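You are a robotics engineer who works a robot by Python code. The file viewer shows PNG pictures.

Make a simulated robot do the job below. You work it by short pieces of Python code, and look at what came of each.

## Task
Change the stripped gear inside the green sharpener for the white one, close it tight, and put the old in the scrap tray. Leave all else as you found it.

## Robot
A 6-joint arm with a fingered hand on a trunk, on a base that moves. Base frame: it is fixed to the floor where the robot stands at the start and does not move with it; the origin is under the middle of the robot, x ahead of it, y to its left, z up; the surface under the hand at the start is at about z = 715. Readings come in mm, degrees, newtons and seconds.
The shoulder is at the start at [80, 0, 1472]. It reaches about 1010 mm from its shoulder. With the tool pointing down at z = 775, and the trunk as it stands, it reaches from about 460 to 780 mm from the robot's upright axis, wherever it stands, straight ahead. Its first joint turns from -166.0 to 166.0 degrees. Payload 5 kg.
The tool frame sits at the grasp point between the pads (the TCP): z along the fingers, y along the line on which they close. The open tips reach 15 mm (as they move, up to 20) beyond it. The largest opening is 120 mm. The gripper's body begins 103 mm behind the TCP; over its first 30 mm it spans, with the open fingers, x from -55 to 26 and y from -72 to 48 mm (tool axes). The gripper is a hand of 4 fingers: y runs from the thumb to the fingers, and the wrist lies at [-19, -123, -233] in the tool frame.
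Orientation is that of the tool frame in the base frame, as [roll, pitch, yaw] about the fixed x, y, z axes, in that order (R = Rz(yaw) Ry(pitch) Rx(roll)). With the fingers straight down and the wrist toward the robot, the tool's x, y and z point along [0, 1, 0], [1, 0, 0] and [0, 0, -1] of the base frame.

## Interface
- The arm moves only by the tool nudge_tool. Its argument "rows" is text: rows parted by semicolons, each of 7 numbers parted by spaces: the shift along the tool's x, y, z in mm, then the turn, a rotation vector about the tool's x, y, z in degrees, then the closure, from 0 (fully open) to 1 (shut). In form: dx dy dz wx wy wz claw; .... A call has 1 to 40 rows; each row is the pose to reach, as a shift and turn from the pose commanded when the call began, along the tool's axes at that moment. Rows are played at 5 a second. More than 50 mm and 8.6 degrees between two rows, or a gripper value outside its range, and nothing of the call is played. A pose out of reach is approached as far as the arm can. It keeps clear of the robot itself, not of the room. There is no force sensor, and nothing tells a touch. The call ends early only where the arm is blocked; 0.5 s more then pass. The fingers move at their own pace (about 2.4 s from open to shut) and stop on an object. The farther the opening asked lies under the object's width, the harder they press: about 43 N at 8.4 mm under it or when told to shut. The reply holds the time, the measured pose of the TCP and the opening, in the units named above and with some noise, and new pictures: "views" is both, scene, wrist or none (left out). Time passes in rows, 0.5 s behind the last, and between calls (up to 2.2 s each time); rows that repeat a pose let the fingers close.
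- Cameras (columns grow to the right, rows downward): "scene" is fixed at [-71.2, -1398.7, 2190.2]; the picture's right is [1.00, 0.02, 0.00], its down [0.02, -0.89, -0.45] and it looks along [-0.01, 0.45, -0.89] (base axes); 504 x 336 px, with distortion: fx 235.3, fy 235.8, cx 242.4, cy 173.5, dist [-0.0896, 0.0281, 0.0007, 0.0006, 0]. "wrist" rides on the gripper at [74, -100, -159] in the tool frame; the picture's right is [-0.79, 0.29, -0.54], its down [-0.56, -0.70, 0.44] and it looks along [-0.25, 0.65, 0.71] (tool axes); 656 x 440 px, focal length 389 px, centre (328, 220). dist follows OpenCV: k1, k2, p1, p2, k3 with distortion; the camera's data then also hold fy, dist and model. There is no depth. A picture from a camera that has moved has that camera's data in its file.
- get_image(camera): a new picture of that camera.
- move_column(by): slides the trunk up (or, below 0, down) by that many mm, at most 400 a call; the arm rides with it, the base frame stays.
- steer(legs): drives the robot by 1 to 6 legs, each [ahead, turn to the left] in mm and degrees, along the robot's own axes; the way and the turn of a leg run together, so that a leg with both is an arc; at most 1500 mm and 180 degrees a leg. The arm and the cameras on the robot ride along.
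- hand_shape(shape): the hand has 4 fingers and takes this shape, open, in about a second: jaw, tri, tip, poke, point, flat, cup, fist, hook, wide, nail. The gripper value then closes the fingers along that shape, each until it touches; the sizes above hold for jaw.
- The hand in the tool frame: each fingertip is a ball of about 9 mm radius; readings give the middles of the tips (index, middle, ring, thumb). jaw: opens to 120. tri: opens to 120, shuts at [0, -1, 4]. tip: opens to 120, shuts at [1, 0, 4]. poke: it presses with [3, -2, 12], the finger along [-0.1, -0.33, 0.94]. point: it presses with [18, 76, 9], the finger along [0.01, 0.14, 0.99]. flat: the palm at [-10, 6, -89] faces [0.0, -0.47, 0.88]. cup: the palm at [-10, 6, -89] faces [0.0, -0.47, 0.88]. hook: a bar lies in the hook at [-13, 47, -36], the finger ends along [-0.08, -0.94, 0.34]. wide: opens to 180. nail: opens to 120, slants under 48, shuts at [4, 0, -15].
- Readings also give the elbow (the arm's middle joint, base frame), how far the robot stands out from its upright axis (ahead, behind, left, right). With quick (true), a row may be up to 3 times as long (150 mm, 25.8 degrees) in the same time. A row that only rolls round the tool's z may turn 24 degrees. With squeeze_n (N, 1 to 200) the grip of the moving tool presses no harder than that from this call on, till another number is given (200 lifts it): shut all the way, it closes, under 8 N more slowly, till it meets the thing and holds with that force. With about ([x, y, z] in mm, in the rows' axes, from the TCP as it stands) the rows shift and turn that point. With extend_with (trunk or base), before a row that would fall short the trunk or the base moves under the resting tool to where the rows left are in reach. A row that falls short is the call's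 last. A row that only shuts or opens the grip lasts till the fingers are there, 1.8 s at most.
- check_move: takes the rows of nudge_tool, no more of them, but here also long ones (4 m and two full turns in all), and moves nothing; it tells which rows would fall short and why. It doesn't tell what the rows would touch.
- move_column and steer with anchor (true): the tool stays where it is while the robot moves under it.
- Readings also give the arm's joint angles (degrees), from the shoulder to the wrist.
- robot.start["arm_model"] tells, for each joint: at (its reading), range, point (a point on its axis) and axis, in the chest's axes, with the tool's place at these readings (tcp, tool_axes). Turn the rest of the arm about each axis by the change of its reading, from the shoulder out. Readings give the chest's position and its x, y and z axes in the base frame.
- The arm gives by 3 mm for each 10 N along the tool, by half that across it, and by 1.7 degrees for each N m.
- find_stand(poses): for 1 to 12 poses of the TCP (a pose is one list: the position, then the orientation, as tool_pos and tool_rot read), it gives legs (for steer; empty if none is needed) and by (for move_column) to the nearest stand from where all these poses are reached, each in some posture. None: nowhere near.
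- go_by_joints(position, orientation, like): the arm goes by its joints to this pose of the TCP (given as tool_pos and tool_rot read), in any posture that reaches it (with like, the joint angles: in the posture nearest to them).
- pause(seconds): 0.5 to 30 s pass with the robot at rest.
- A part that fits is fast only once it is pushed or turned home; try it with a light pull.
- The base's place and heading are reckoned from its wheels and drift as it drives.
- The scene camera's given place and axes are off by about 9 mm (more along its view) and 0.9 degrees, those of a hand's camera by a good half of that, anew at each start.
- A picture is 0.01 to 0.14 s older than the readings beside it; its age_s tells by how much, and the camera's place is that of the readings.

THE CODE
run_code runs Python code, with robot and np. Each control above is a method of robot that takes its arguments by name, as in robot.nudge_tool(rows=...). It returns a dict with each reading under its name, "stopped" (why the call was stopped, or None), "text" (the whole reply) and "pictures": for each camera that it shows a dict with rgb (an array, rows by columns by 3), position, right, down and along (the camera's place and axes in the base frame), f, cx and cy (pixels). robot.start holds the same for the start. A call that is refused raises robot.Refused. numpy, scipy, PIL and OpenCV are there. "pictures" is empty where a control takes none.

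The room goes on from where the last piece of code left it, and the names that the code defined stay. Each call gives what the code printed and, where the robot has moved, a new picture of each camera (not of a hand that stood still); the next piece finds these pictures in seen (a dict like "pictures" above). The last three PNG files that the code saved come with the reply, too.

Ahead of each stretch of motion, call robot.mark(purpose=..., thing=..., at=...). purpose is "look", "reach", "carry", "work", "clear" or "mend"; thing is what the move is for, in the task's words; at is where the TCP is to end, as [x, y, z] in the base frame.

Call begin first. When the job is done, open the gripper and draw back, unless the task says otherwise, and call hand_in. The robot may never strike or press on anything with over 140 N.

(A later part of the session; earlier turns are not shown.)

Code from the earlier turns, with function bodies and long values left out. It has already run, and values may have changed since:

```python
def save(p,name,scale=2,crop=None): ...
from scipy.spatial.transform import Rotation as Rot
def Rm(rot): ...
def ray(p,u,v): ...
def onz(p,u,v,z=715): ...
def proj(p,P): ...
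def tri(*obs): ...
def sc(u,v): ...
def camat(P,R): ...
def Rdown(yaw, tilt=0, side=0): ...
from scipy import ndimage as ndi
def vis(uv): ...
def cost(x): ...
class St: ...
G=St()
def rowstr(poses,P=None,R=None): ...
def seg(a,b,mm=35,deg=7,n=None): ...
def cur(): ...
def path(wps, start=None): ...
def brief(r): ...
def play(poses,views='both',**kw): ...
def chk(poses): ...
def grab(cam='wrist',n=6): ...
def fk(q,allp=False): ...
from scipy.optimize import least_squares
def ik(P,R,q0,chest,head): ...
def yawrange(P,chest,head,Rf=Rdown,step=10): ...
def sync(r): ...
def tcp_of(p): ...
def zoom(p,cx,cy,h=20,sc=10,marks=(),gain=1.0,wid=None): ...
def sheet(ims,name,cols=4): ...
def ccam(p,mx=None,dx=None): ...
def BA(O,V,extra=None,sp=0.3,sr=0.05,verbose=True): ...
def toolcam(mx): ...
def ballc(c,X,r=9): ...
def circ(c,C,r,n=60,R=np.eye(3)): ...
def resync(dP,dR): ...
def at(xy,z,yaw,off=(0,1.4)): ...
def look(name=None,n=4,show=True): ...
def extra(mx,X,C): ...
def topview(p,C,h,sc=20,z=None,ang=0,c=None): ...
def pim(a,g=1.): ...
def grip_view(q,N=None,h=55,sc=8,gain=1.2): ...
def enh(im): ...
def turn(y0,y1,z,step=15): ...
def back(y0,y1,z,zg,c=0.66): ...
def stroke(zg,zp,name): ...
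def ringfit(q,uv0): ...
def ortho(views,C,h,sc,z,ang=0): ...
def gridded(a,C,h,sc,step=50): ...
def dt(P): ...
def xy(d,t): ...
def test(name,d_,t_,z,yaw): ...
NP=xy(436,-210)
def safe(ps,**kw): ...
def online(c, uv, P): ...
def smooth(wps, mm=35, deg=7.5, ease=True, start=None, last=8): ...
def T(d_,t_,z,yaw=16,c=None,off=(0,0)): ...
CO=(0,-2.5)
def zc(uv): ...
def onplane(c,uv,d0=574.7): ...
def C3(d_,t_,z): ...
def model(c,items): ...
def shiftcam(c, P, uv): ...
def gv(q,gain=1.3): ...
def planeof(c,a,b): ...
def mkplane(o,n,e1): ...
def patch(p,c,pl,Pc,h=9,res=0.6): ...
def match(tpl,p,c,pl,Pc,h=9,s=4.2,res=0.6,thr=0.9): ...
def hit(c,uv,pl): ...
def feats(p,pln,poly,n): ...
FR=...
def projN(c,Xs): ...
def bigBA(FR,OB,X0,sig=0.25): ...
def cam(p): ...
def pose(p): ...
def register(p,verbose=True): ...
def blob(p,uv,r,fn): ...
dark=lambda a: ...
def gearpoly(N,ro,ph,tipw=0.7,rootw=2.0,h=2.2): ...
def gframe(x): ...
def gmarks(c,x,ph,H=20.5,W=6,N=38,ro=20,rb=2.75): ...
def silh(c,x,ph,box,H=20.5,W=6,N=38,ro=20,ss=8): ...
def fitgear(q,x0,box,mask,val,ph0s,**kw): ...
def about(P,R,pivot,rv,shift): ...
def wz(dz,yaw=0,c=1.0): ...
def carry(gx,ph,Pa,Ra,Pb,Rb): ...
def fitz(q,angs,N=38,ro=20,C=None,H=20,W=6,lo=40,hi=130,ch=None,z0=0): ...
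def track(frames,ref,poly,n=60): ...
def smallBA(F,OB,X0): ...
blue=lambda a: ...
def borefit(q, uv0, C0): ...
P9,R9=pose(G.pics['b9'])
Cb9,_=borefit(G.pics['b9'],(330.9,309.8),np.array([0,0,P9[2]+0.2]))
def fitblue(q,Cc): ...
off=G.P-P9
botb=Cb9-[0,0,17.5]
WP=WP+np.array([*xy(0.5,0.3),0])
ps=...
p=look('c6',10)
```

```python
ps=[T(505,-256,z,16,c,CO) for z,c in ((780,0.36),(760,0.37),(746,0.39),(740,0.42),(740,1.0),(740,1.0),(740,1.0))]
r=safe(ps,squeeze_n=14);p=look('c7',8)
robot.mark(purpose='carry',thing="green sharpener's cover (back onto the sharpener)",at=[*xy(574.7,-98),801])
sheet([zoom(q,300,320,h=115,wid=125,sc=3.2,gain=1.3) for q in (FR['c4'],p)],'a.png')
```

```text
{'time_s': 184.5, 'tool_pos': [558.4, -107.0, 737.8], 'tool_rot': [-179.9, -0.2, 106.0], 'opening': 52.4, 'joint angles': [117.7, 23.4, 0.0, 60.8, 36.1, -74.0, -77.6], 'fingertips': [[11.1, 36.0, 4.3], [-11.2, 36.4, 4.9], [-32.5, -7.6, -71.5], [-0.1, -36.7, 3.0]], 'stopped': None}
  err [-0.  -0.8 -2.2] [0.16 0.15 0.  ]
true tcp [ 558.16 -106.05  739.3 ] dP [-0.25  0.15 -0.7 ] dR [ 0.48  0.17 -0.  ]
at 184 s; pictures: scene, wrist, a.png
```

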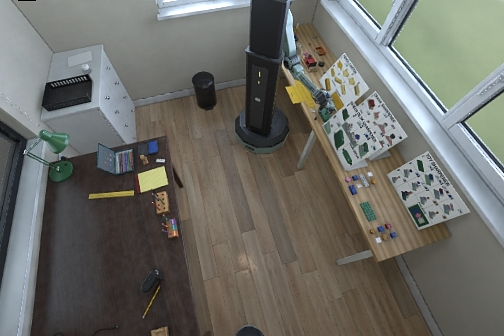

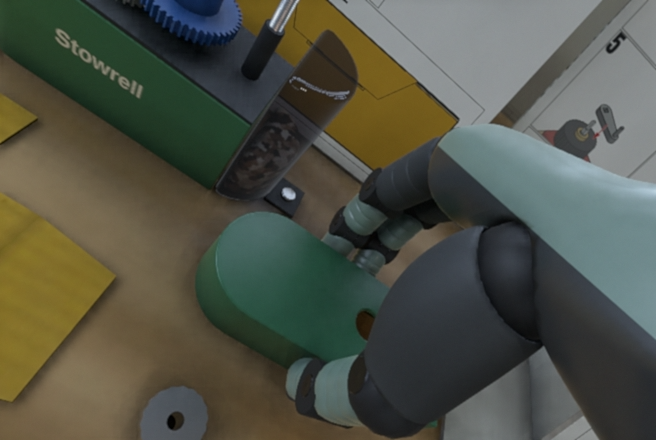

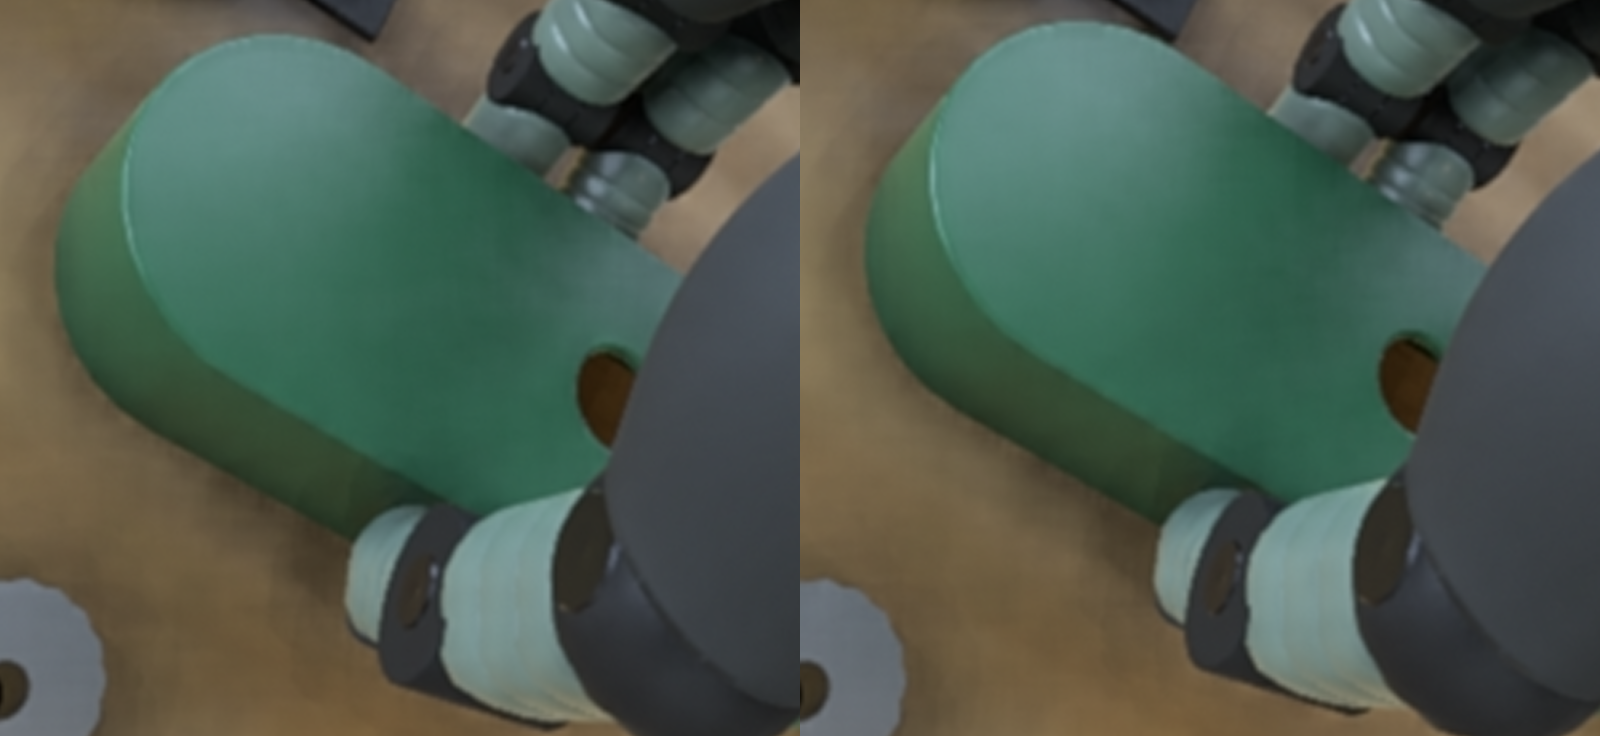

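```python
ps=[T(505,-256,z,16,1.0,CO) for z in (744,755)]
CO2=(0,0.3)
ps+=smooth([T(507,-256,840,16,1.0,CO2),T(512,-200,872,16,1.0,CO2),T(560,-118,876,16,1.0,CO2),T(574.7,-98,872,16,1.0,CO2),T(574.7,-98,856,16,1.0,CO2)],mm=26,start=ps[-1])
print([ (dt(q[0]).round().tolist(),round(q[0][2])) for q in ps])
r=safe(ps);p=look('c8',10);register(p)
save(p,'a.png',2.4)
```

```text
[([507.0, -256.0], 744), ([507.0, -256.0], 755), ([507.0, -256.0], 768), ([507.0, -256.0], 792), ([507.0, -254.0], 816), ([508.0, -247.0], 838), ([509.0, -230.0], 855), ([513.0, -209.0], 865), ([521.0, -187.0], 871), ([532.0, -166.0], 874), ([544.0, -146.0], 875), ([556.0, -125.0], 875), ([569.0, -105.0], 873), ([574.0, -98.0], 862), ([574.0, -98.0], 856)]
{'time_s': 188.0, 'tool_pos': [580.2, 63.4, 856.3], 'tool_rot': [-179.9, -0.2, 105.9], 'opening': 52.5, 'joint angles': [101.9, 7.3, 0.0, 103.6, 29.5, -87.9, -49.6], 'fingertips': [[11.1, 36.0, 4.3], [-11.2, 36.4, 4.9], [-33.3, -4.9, -77.3], [-0.1, -36.7, 3.0]], 'stopped': None}
  err [ 1.04 -0.72  0.3 ] [ 0.16  0.15 -0.1 ]
true tcp [578.93  63.76 856.47] dP [-0.23 -0.36  0.47] dR [ 0.33  0.19 -0.09]
reg n 45 tcp [573.82 -98.29] 856.1 minus cmd [-0.58 -0.29] 0.1 [ 0.36  0.19 -0.01]
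at 188 s; pictures: scene, wrist, a.png
```

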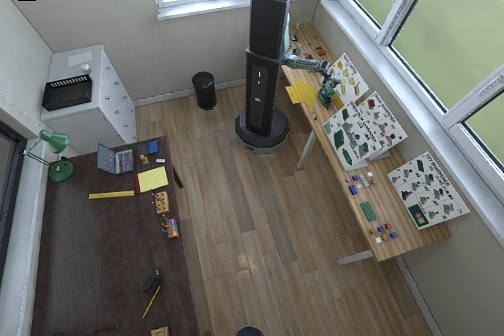

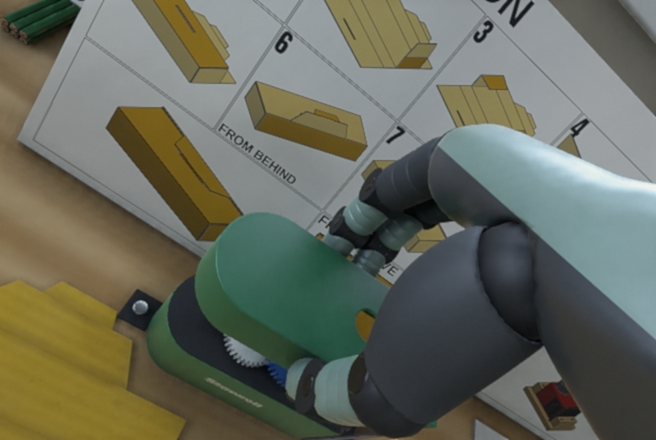

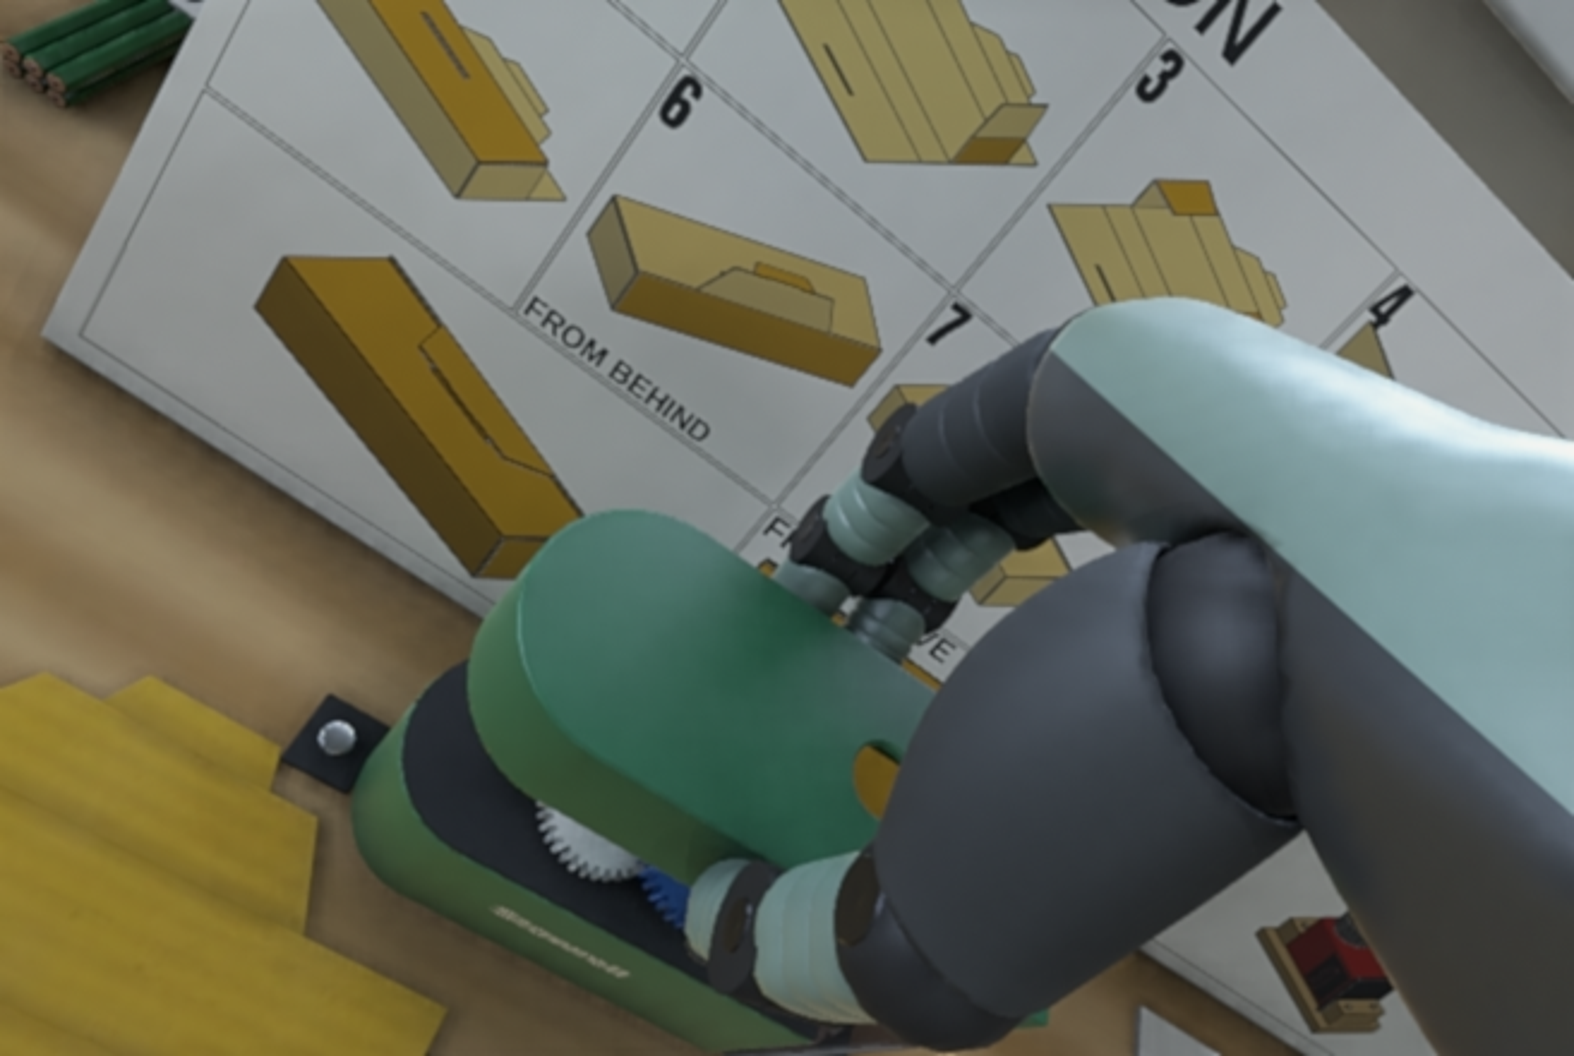

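```python
def cover_model(hw=28.65,tl=-57.4,zt=810.5,zb=777.2,rh=8.3):
    S={}
    ar=lambda a0,a1,n,z:[(574.4+hw*np.cos(a),tl+hw*np.sin(a),z) for a in np.radians(np.linspace(a0,a1,n))]
    S['back']=[(574.4+hw,t,zt) for t in np.linspace(-118,tl,25)]
    S['round']=ar(0,55,14,zt)
    S['rim']=ar(85,135,10,zt)
    S['front']=[(574.4-hw,t,zt) for t in np.linspace(tl-8,-98,14)]
    S['bround']=ar(95,180,18,zb)
    S['bfront']=[(574.4-hw,t,zb) for t in np.linspace(tl,-92,12)]
    S['hole']=[(574.4+rh*np.cos(a),-116.15+rh*np.sin(a),zt) for a in np.radians(np.linspace(60,190,10))]
    return {k:np.array([C3(*q) for q in v]) for k,v in S.items()}
PIV=C3(574.4,-98,800)
def xf(Xs,y): return PIV+y[:3]+Rot.from_rotvec(y[3:6],degrees=True).apply(Xs-PIV)
def edgefit(q,y0,use,S,free=range(6),rng=4):
    c=cam(q);img=np.log(q['rgbf']+10);y=np.array(y0,float);free=list(free)
    for it in range(4):
        obs=[]
        for k in use:
            U=projN(c,xf(S[k],y));Tn=np.gradient(U,axis=0);Tn/=np.linalg.norm(Tn,axis=1)[:,None];Nn=Tn[:,::-1]*[1,-1]
            for i in range(len(U)):
                ss=np.arange(-rng,rng+.01,.1);pts=U[i]+ss[:,None]*Nn[i]
                pr=np.stack([np.mean([ndi.map_coordinates(img[...,ch],[pts[:,1]+o*Tn[i,1]-.5,pts[:,0]+o*Tn[i,0]-.5],order=1) for o in(-1,0,1)],0) for ch in range(3)],1)
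                gm=np.linalg.norm(ndi.gaussian_filter1d(pr,6,axis=0,order=1),axis=1);j=np.argmax(gm)
                if 3<j<len(ss)-4: obs.append((S[k][i],pts[j],Nn[i],k))
        Xs=np.array([o[0] for o in obs]);U=np.array([o[1] for o in obs]);Nn=np.array([o[2] for o in obs])
        def f(v):
            yy_=y.copy();yy_[free]=v;return np.r_[((projN(c,xf(Xs,yy_))-U)*Nn).sum(1)/.3,((yy_-y0)/[2,2,1.,.7,.7,1.5])]
        r=least_squares(f,y[free],loss='cauchy');y[free]=r.x;rng=max(2,rng-1)
    res=r.fun[:len(obs)]*.3
    print({k:round(float(np.median([e for e,o in zip(res,obs) if o[3]==k])),2) for k in use if any(o[3]==k for o in obs)})
    return y
S=cover_model();use=['back','round','front','bround','bfront','hole']
def rep(y): print('  depth,t',dt(y[:3]),'z',y[2].round(2),'rot(d,t,z)',dt(y[3:]),y[5].round(2))
Y={}
for k,q,y0 in (('c1',FR['c1'],[0,0,0,0,0,0]),('c2',FR['c2'],[0,0,23,0,0,0]),('c3',FR['c3'],[*(xy(510-574.7,-97)),66.7,0,0,0]),('c8',p,[0,0,55.5,0,0,0])):
    Y[k]=edgefit(q,y0,use if k!='c1' else ['back','round','front','hole'],S);print(k);rep(Y[k])
sheet([zoom(q,290,295,h=100,wid=105,sc=3.8,gain=1.3,marks=[projN(cam(q),xf(v,Y[k])) for v in S.values()]) for k,q in (('c2',FR['c2']),('c8',p))],'a.png')
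```

```text
{'back': 0.02, 'round': -0.01, 'front': -0.0, 'hole': -0.02}
c1
  depth,t [ 0.61 -1.14] z -1.26 rot(d,t,z) [-0.07 -1.  ] 1.12
{'back': -0.09, 'round': 0.0, 'front': 0.07, 'bround': -0.1, 'bfront': 0.0, 'hole': -0.31}
c2
  depth,t [0.14 0.22] z 22.75 rot(d,t,z) [-0.43 -0.57] 0.04
{'back': -0.28, 'round': 0.06, 'front': -0.01, 'bround': -0.06, 'bfront': 0.01, 'hole': -0.34}
c3
  depth,t [-64.   -97.19] z 66.16 rot(d,t,z) [ 1.05 -1.07] 0.13
{'back': -0.04, 'round': -0.05, 'front': 0.01, 'bround': 0.07, 'bfront': -0.17, 'hole': -1.16}
c8
  depth,t [ 0.59 -0.37] z 53.11 rot(d,t,z) [-0.24 -1.08] 0.19
at 188 s; pictures: a.png
```

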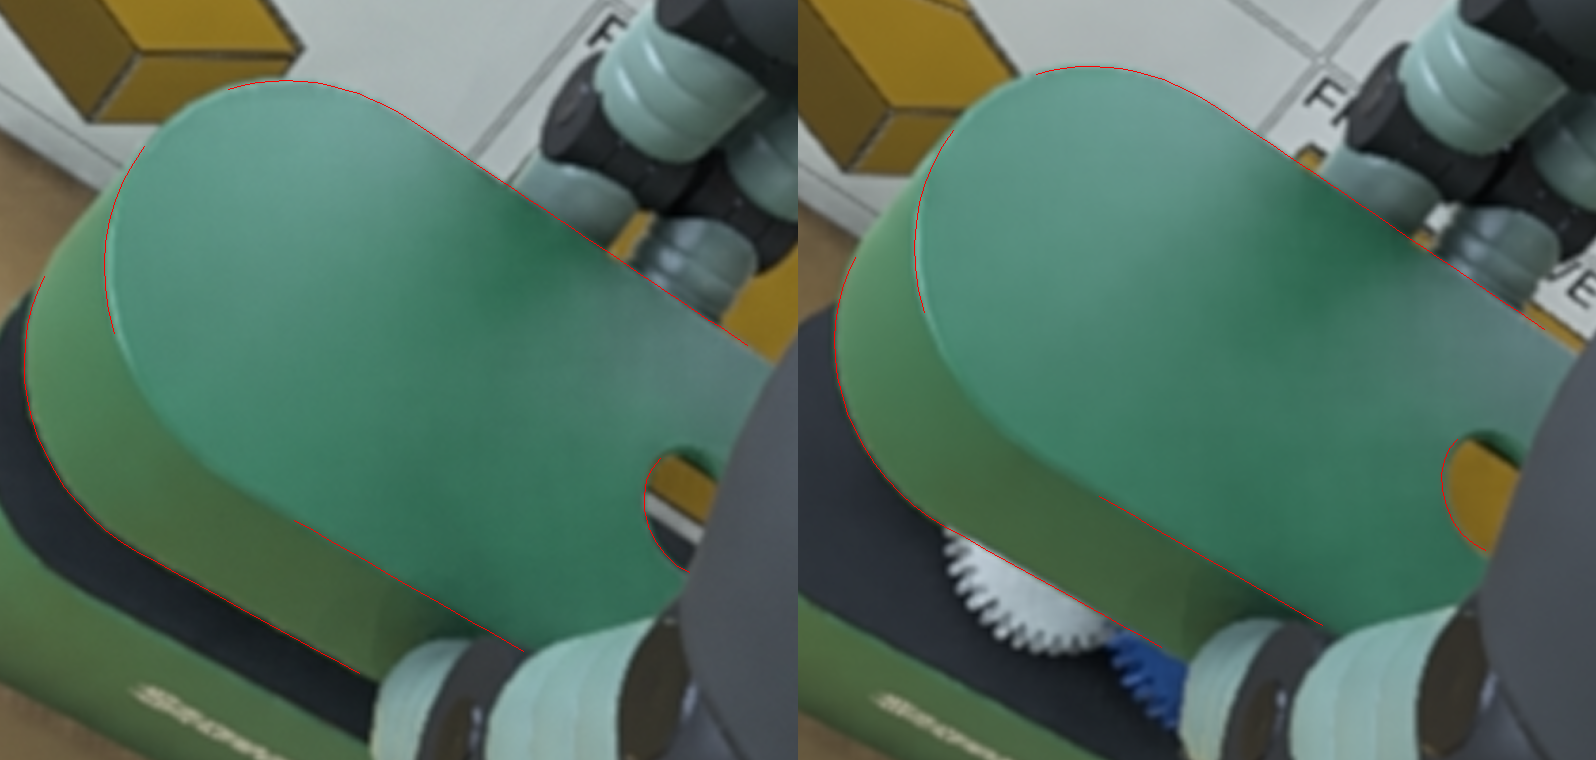

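```python
r=safe([T(574.9,t_,z,16,1.0,CO2) for t_,z in ((-97.3,849),(-97,840),(-97,832),(-97.2,825),(-97.7,819))]);p=look('c9',10);register(p)
Y['c9']=edgefit(p,[0,0,17.5,0,0,0],use,S);rep(Y['c9'])
y=edgefit(p,[0,0,pose(p)[0][2]-801.6,0,0,0],use,S,free=(0,1,3,4,5));rep(y)
sheet([zoom(q,300,320,h=115,wid=160,sc=2.5,gain=1.3) for q in (FR['c2'],p)],'a.png')
```

```text
{'time_s': 189.4, 'tool_pos': [580.0, 65.0, 819.6], 'tool_rot': [-179.9, -0.2, 106.0], 'opening': 51.6, 'joint angles': [101.9, 6.2, 0.0, 98.8, 29.7, -82.8, -52.5], 'fingertips': [[12.0, 34.4, 5.1], [-11.2, 36.4, 4.9], [-33.3, -4.9, -77.3], [-0.8, -35.9, 3.4]], 'stopped': None}
  err [0.73 0.53 0.6 ] [0.16 0.15 0.  ]
true tcp [578.89  64.94 821.32] dP [-0.38  0.47  2.32] dR [0.48 0.06 0.04]
reg n 58 tcp [573.94 -97.5 ] 819.87 minus cmd [-0.66  0.2 ] 0.87 [0.4  0.17 0.07]
{'back': 0.0, 'round': 0.05, 'front': 0.14, 'bround': -0.15, 'bfront': 0.06, 'hole': -0.22}
  depth,t [-0.35  0.28] z 18.16 rot(d,t,z) [-0.95 -0.3 ] 0.74
{'back': 0.01, 'round': 0.03, 'front': 0.11, 'bround': -0.14, 'bfront': 0.03, 'hole': -0.17}
  depth,t [-0.41  0.3 ] z 18.27 rot(d,t,z) [-1.13 -0.29] 0.64
at 189 s; pictures: scene, wrist, a.png
```

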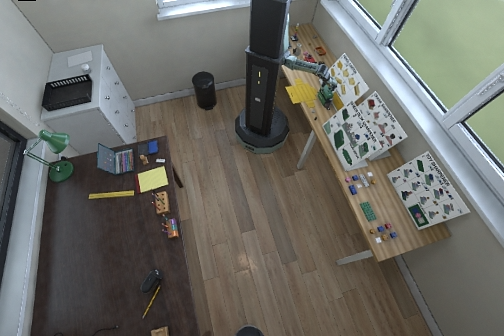

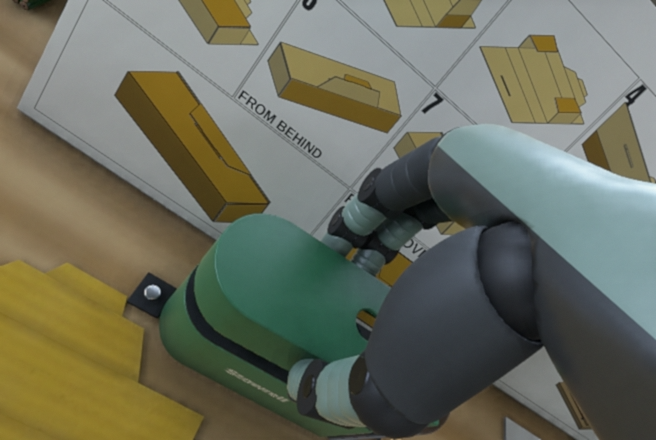

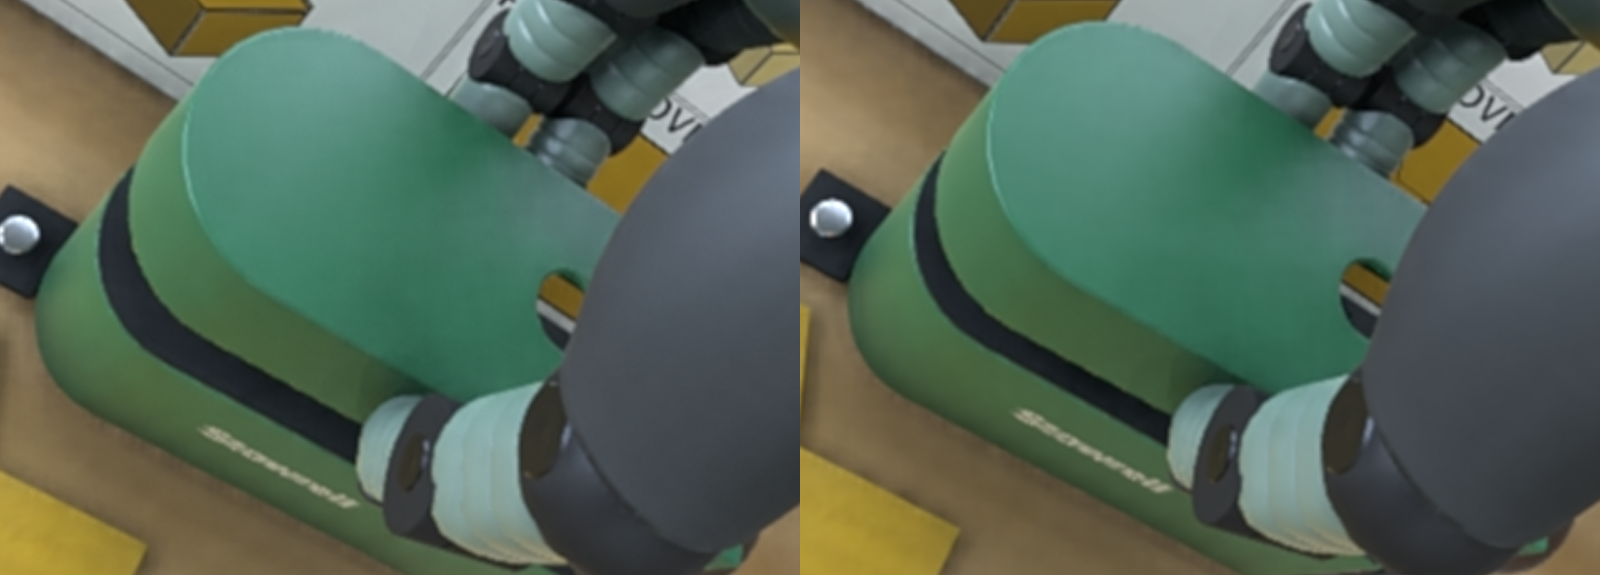

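```python
r=safe([T(575.2,-98.0,z,15.5,1.0,CO2) for z in (817,814,811,807,803.5,801,798.5)]);p=look('c10',10);register(p)
y=edgefit(p,[0,0,0,0,0,0],['back','round','front','hole'],S);rep(y)
sheet([zoom(q,300,320,h=115,wid=160,sc=4.6,gain=1.3) for q in (FR['c1'],)],'a.png');sheet([zoom(q,300,320,h=115,wid=160,sc=4.6,gain=1.3) for q in (p,)],'b.png')
```

```text
{'time_s': 191.2, 'tool_pos': [580.1, 64.7, 802.0], 'tool_rot': [-179.8, -0.3, 105.5], 'opening': 50.3, 'joint angles': [101.8, 5.9, 0.0, 95.9, 29.7, -79.8, -53.6], 'fingertips': [[12.0, 34.4, 5.1], [-10.7, 35.2, 5.5], [-33.3, -4.9, -77.3], [-0.1, -37.7, 4.0]], 'stopped': None}
  err [0.46 0.44 3.5 ] [0.24 0.27 0.  ]
true tcp [579.45  64.04 802.49] dP [-0.19 -0.22  3.99] dR [0.4  0.25 0.  ]
reg n 50 tcp [574.36 -98.2 ] 801.05 minus cmd [-0.54 -0.2 ] 2.55 [0.36 0.22 0.03]
{'back': -0.1, 'round': 0.09, 'front': 0.01, 'hole': -0.12}
  depth,t [-1.18 -0.28] z 0.6 rot(d,t,z) [0.07 0.16] 0.42
at 191 s; pictures: scene, wrist, a.png, b.png
```

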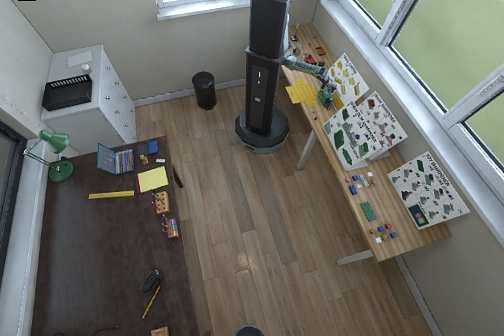

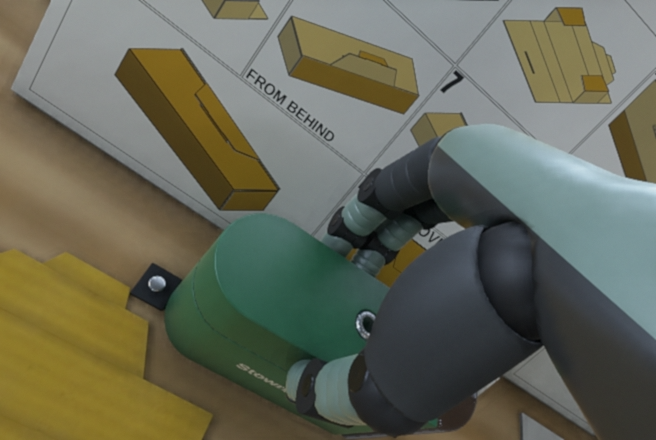

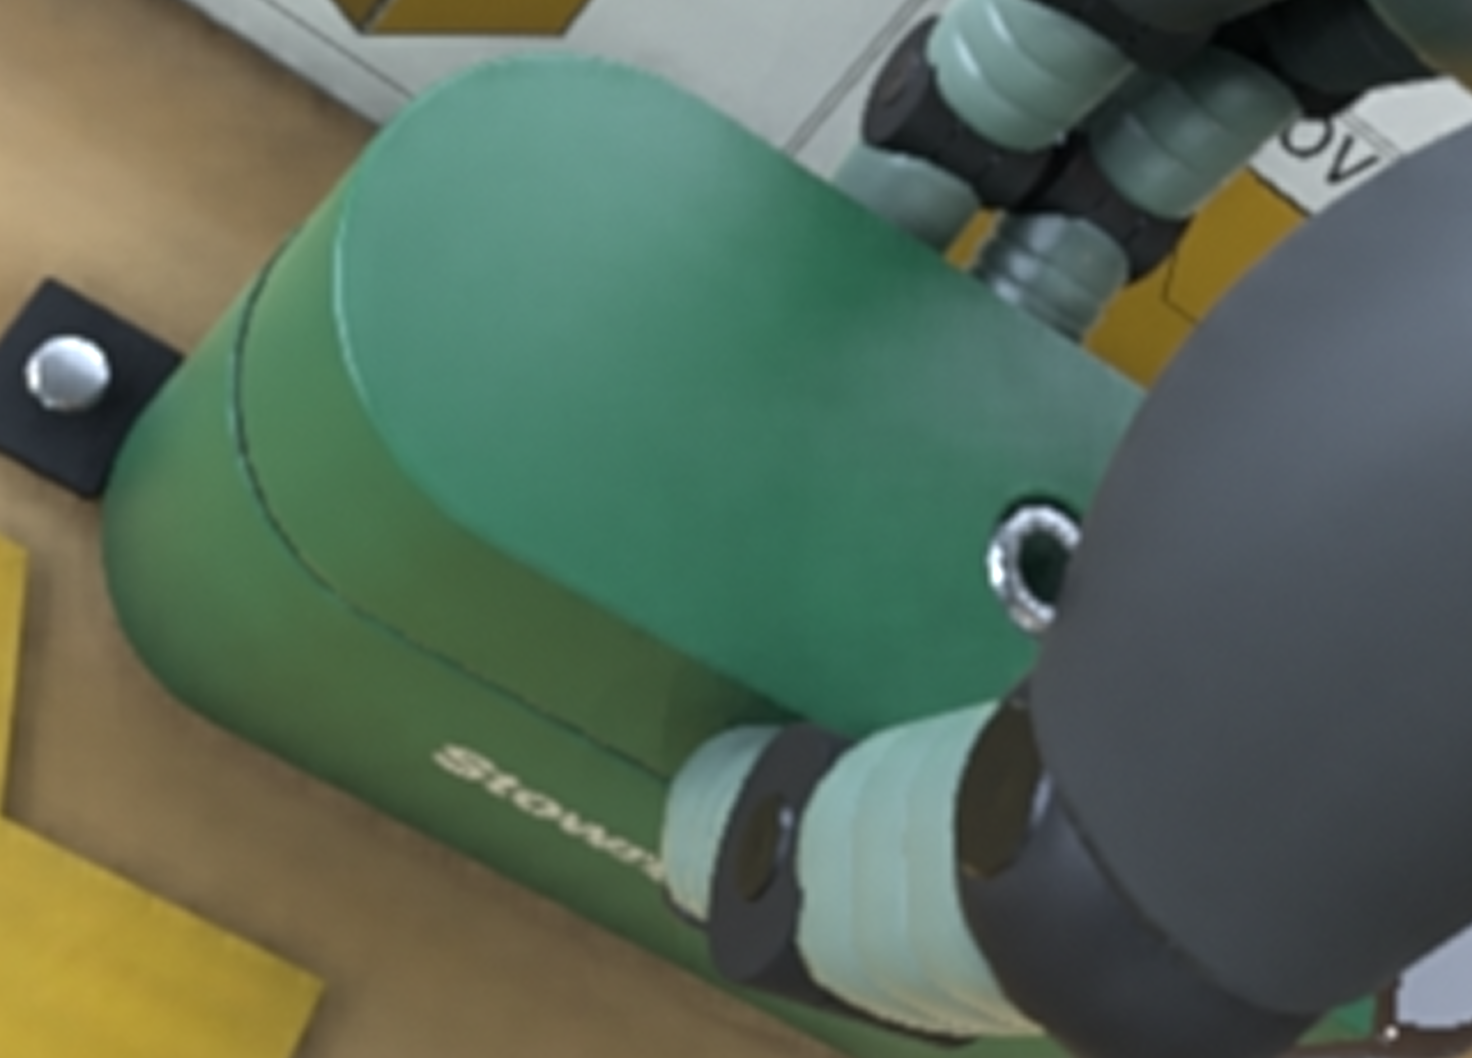

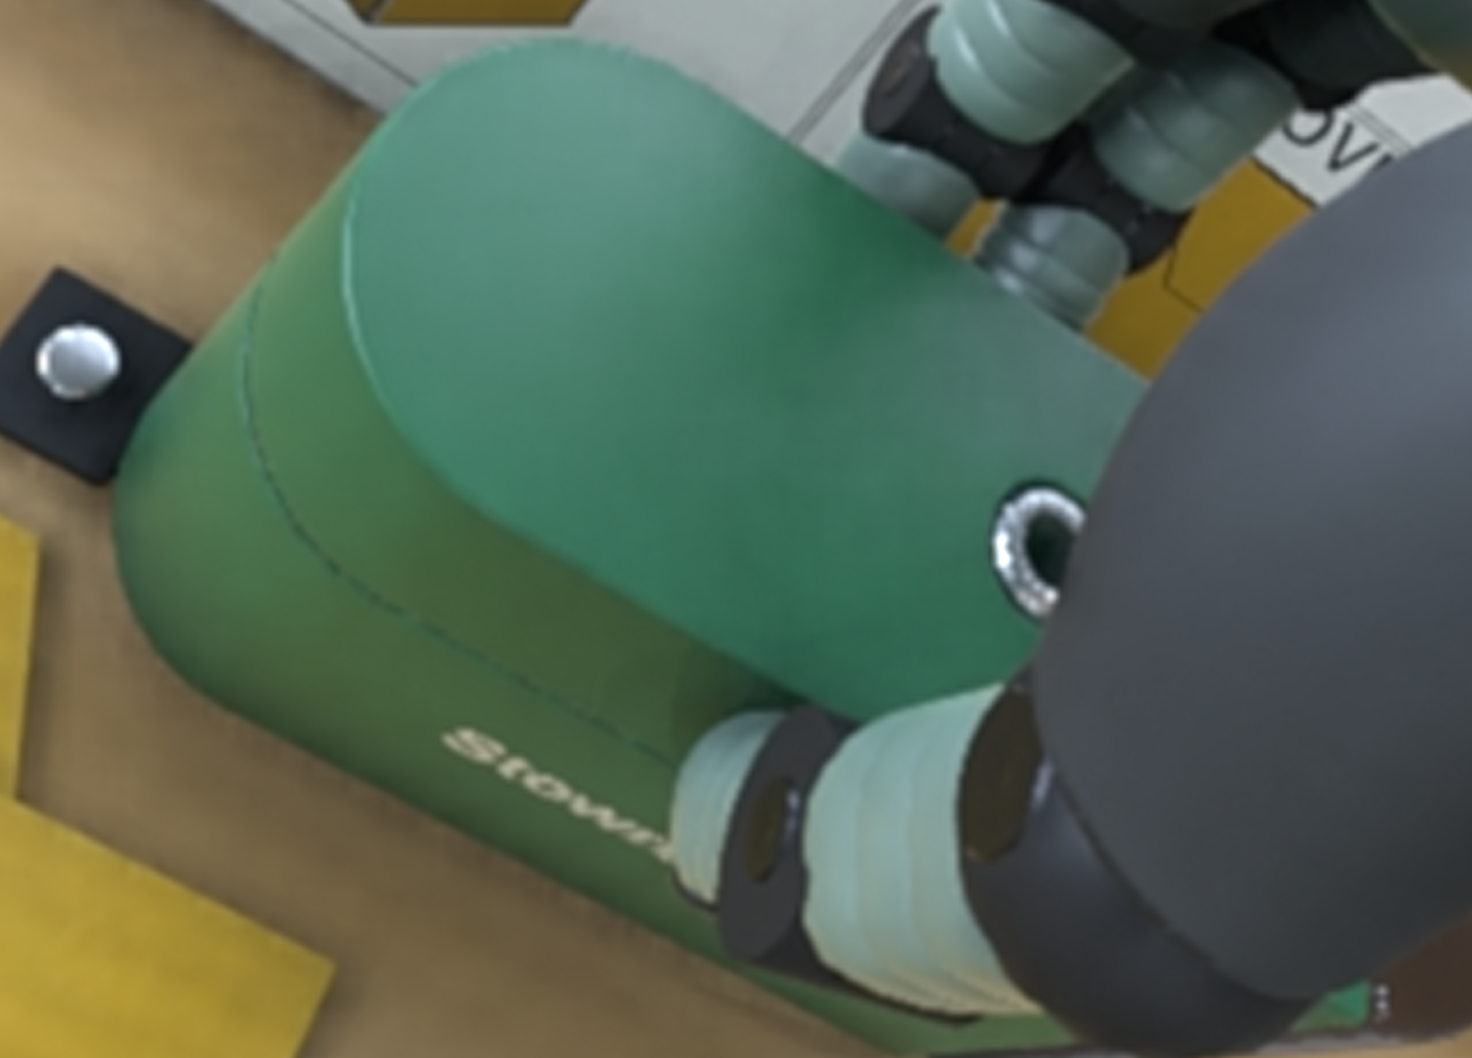

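```python
robot.mark(purpose='clear',thing="green sharpener's cover",at=[*xy(574.7,-98),828])
r=safe([T(575.0,-98,800,15.5,1.0,CO2),T(575.0,-98,800,15.5,0.38,CO2),T(574.7,-98,812,16,0.36),T(574.7,-98,828,16,0.36)]);p=look('c11',8);register(p)
for k in ('c0','c11'): rep(edgefit(G.pics[k],[0,0,0,0,0,0],['back','round','front','hole'],S,free=(0,1,5)))
robot.mark(purpose='reach',thing="green sharpener's nut",at=[*NP,730])
OFF=(0,-0.5)
ps=smooth([T(570,-100,862,16,0.4),T(500,-150,862,5,0.5),T(440,-205,820,-22,0.6),(*at(NP,785,-30,OFF),0.62),(*at(NP,752,-30,OFF),0.62)],mm=30)
print([ (dt(q[0]).round().tolist(),round(q[0][2])) for q in ps])
r=safe(ps,squeeze_n=10);p=look('n4',8)
sheet([zoom(q,320,250,h=190,wid=170,sc=2.3,gain=1.3) for q in (G.pics['n3'],p)],'a.png')
```

```text
{'time_s': 193.4, 'tool_pos': [580.9, 63.1, 828.3], 'tool_rot': [-179.9, -0.2, 106.0], 'opening': 78.7, 'joint angles': [102.0, 6.6, 0.0, 99.7, 29.7, -83.9, -51.9], 'fingertips': [[11.2, 46.5, 5.5], [-11.2, 48.0, 5.0], [-33.1, -7.9, -65.4], [0.1, -47.5, 4.3]], 'stopped': None}
  err [ 1.45 -1.11  0.3 ] [0.16 0.15 0.  ]
true tcp [577.92  63.18 828.66] dP [-1.53 -1.02  0.66] dR [0.21 0.19 0.03]
reg n 62 tcp [574.36 -99.49] 828.36 minus cmd [-0.34 -1.49] 0.36 [ 0.3   0.1  -0.02]
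{'back': 0.1, 'round': -0.09, 'front': 0.25, 'hole': -0.01}
  depth,t [-0.77 -0.96] z 0.0 rot(d,t,z) [0. 0.] 1.59
{'back': -0.0, 'round': 0.08, 'front': 0.46, 'hole': -0.59}
  depth,t [-0.4  -0.29] z 0.0 rot(d,t,z) [0. 0.] 1.01
[([573.0, -99.0], 843), ([555.0, -111.0], 860), ([530.0, -128.0], 862), ([507.0, -146.0], 858), ([485.0, -164.0], 850), ([467.0, -180.0], 839), ([451.0, -195.0], 826), ([439.0, -207.0], 807), ([436.0, -210.0], 777), ([436.0, -210.0], 759), ([436.0, -210.0], 752)]
{'time_s': 196.1, 'tool_pos': [477.3, -81.9, 752.1], 'tool_rot': [-179.7, -0.1, 60.0], 'opening': 45.7, 'joint angles': [117.6, 0.5, 0.0, 94.1, 16.5, -61.5, -28.0], 'fingertips': [[10.8, 32.2, 4.7], [-11.4, 31.5, 4.9], [-33.1, -7.9, -65.4], [-0.3, -33.3, 3.0]], 'stopped': None}
  err [-0.13  0.04  0.1 ] [0.24 0.21 0.  ]
true tcp [477.35 -81.04 752.29] dP [-0.07  0.9   0.29] dR [ 0.22 -0.02  0.05]
at 196 s; pictures: scene, wrist, a.png
```

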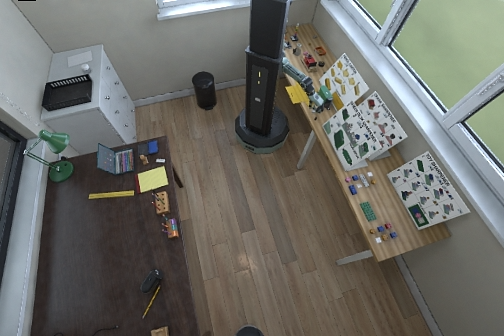

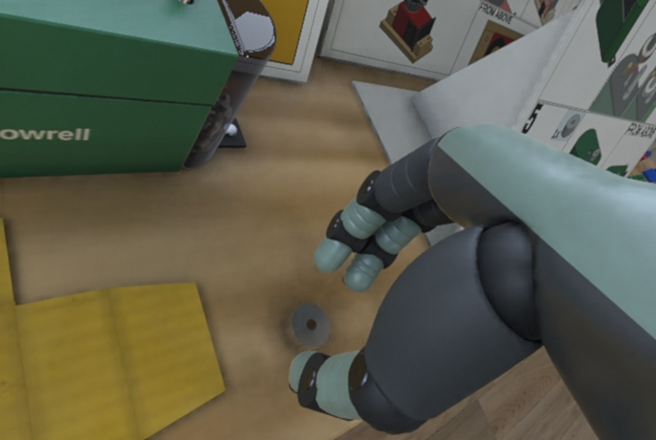

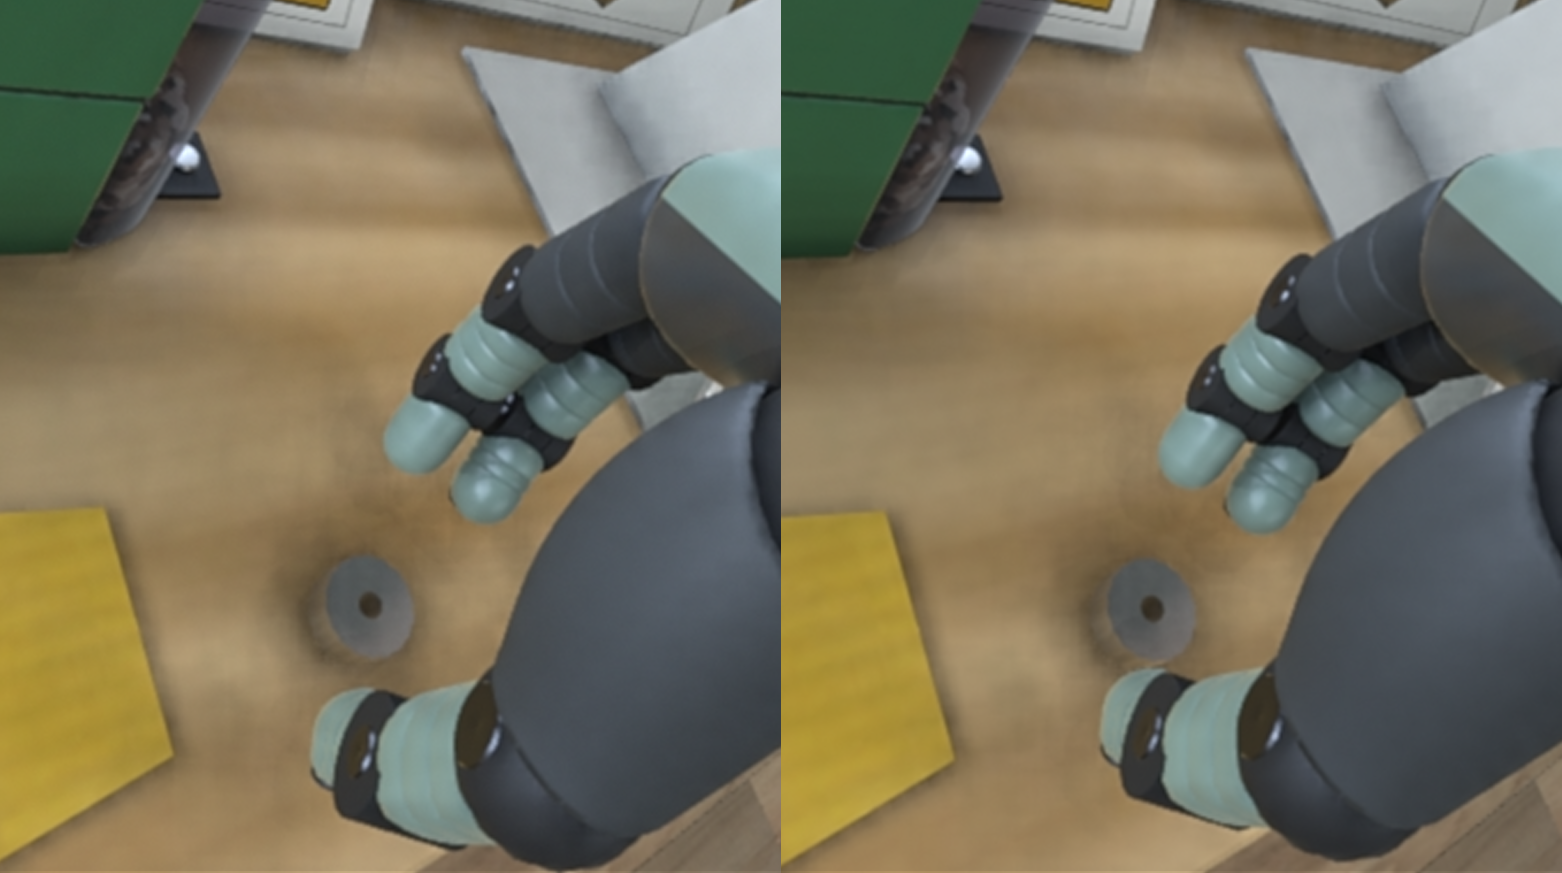

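```python
ims=[gv(G.pics[k]) for k in ['g3','g6','g16','n1','n2','n3']]
sheet(ims,'a.png',3)
for k in ['g3','g6','g16','n1','n2','n3','n4']:
    q=G.pics[k];P,R=tcp_of(q);print(k,P,q['cmd'][0],q['cmd'][2],q['ft'][[0,1,3]].round(1).tolist())
save(G.pics['n4'],'b.png',2)
```

```text
g3 [594.77   9.42 823.46] [594.4  10.  822. ] 0.63 [[11.1, 31.4, 5.4], [-10.9, 31.3, 5.0], [-0.4, -31.7, 2.5]]
g6 [595.88  10.87 824.03] [594.4  12.  817. ] 0.66 [[11.3, 28.2, 4.4], [-11.3, 29.5, 3.8], [0.4, -32.7, 4.6]]
g16 [593.56  12.28 829.56] [594.4  12.5 830. ] 1.0 [[11.0, 14.8, 4.7], [-11.1, 14.3, 4.0], [-0.2, -19.5, 4.3]]
n1 [477.23 -81.57 754.67] [477.43 -81.94 755.  ] 1.0 [[12.2, 16.5, 4.5], [-11.9, 14.6, 4.0], [-0.1, -19.0, 3.6]]
n2 [475.91 -81.11 731.19] [477.43 -81.94 728.  ] 1.0 [[10.5, 14.7, 4.6], [-11.9, 14.6, 4.0], [-0.1, -19.0, 3.6]]
n3 [477.13 -81.06 751.91] [477.43 -81.94 752.  ] 0.55 [[10.8, 35.7, 4.3], [-13.0, 35.9, 5.0], [0.1, -37.0, 4.5]]
n4 [477.35 -81.04 752.29] [477.43 -81.94 752.  ] 0.62 [[10.8, 32.2, 4.7], [-11.4, 31.5, 4.9], [-0.3, -33.3, 3.0]]
at 196 s; pictures: b.png
```

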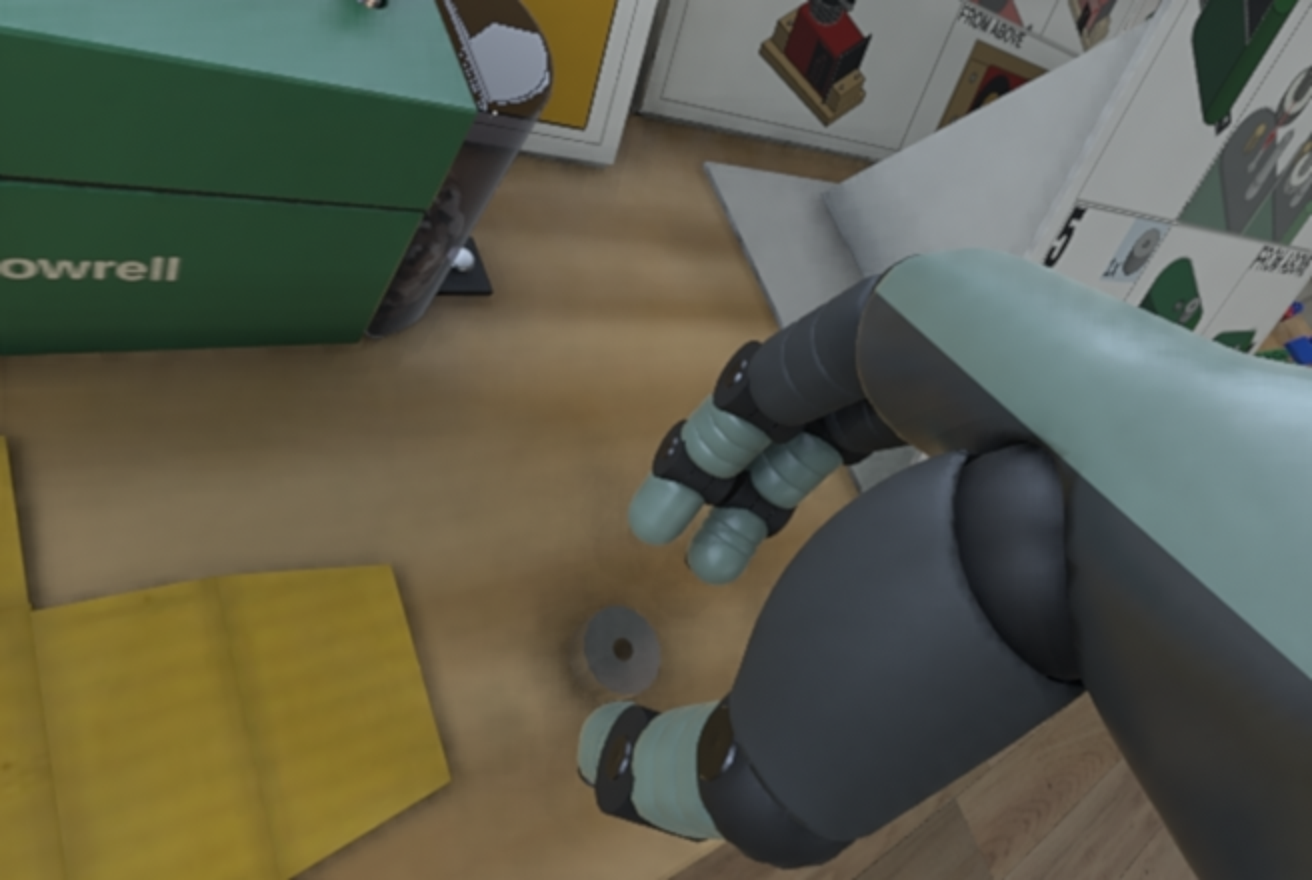

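View a.png

```text
The path a.png is not an absolute path, it should start with `/`. Maybe you meant /a.png?
```

```python
import os
print(os.getcwd())
q=G.pics['n4']
c=cam(q)
for z in (727,728,729,730,731): print(z,onz(c,(311.5,325),z))
print(NP)
ims=[gv(G.pics[k]) for k in ['g3','g6','g16','n1','n2','n4']]
sheet(ims,'c.png',3)
```

```text
/workdir/runs/start0
Traceback (most recent call last):
  File "code103", line 5, in <module>
    for z in (727,728,729,730,731): print(z,onz(c,(311.5,325),z))
                                            ~~~^^^^^^^^^^^^^^^^^
  File "code2", line 14, in onz
    o,d=ray(p,u,v); return o+d*(z-o[2])/d[2]
        ~~~^^^^^^^
  File "code2", line 10, in ray
    x=(u-p['cx'])/p['f']; y=(v-p['cy'])/p['f']
       ~^~~~~~~~
TypeError: unsupported operand type(s) for -: 'tuple' and 'float'
at 196 s; pictures: none, as the robot has not moved
```

```python
q=G.pics['n4']
c=cam(q)
for z in (727,728,729,730,731): print(z,onz(c,311.5,325,z))
print(NP)
ims=[gv(G.pics[k]) for k in ['g3','g6','g16','n1','n2','n4']]
sheet(ims,'c.png',3)
```

```text
727 [477.19 -83.97 727.  ]
728 [476.95 -83.33 728.  ]
729 [476.7  -82.69 729.  ]
730 [476.46 -82.05 730.  ]
731 [476.22 -81.42 731.  ]
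[476.99 -81.69]
at 196 s; pictures: none, as the robot has not moved
```

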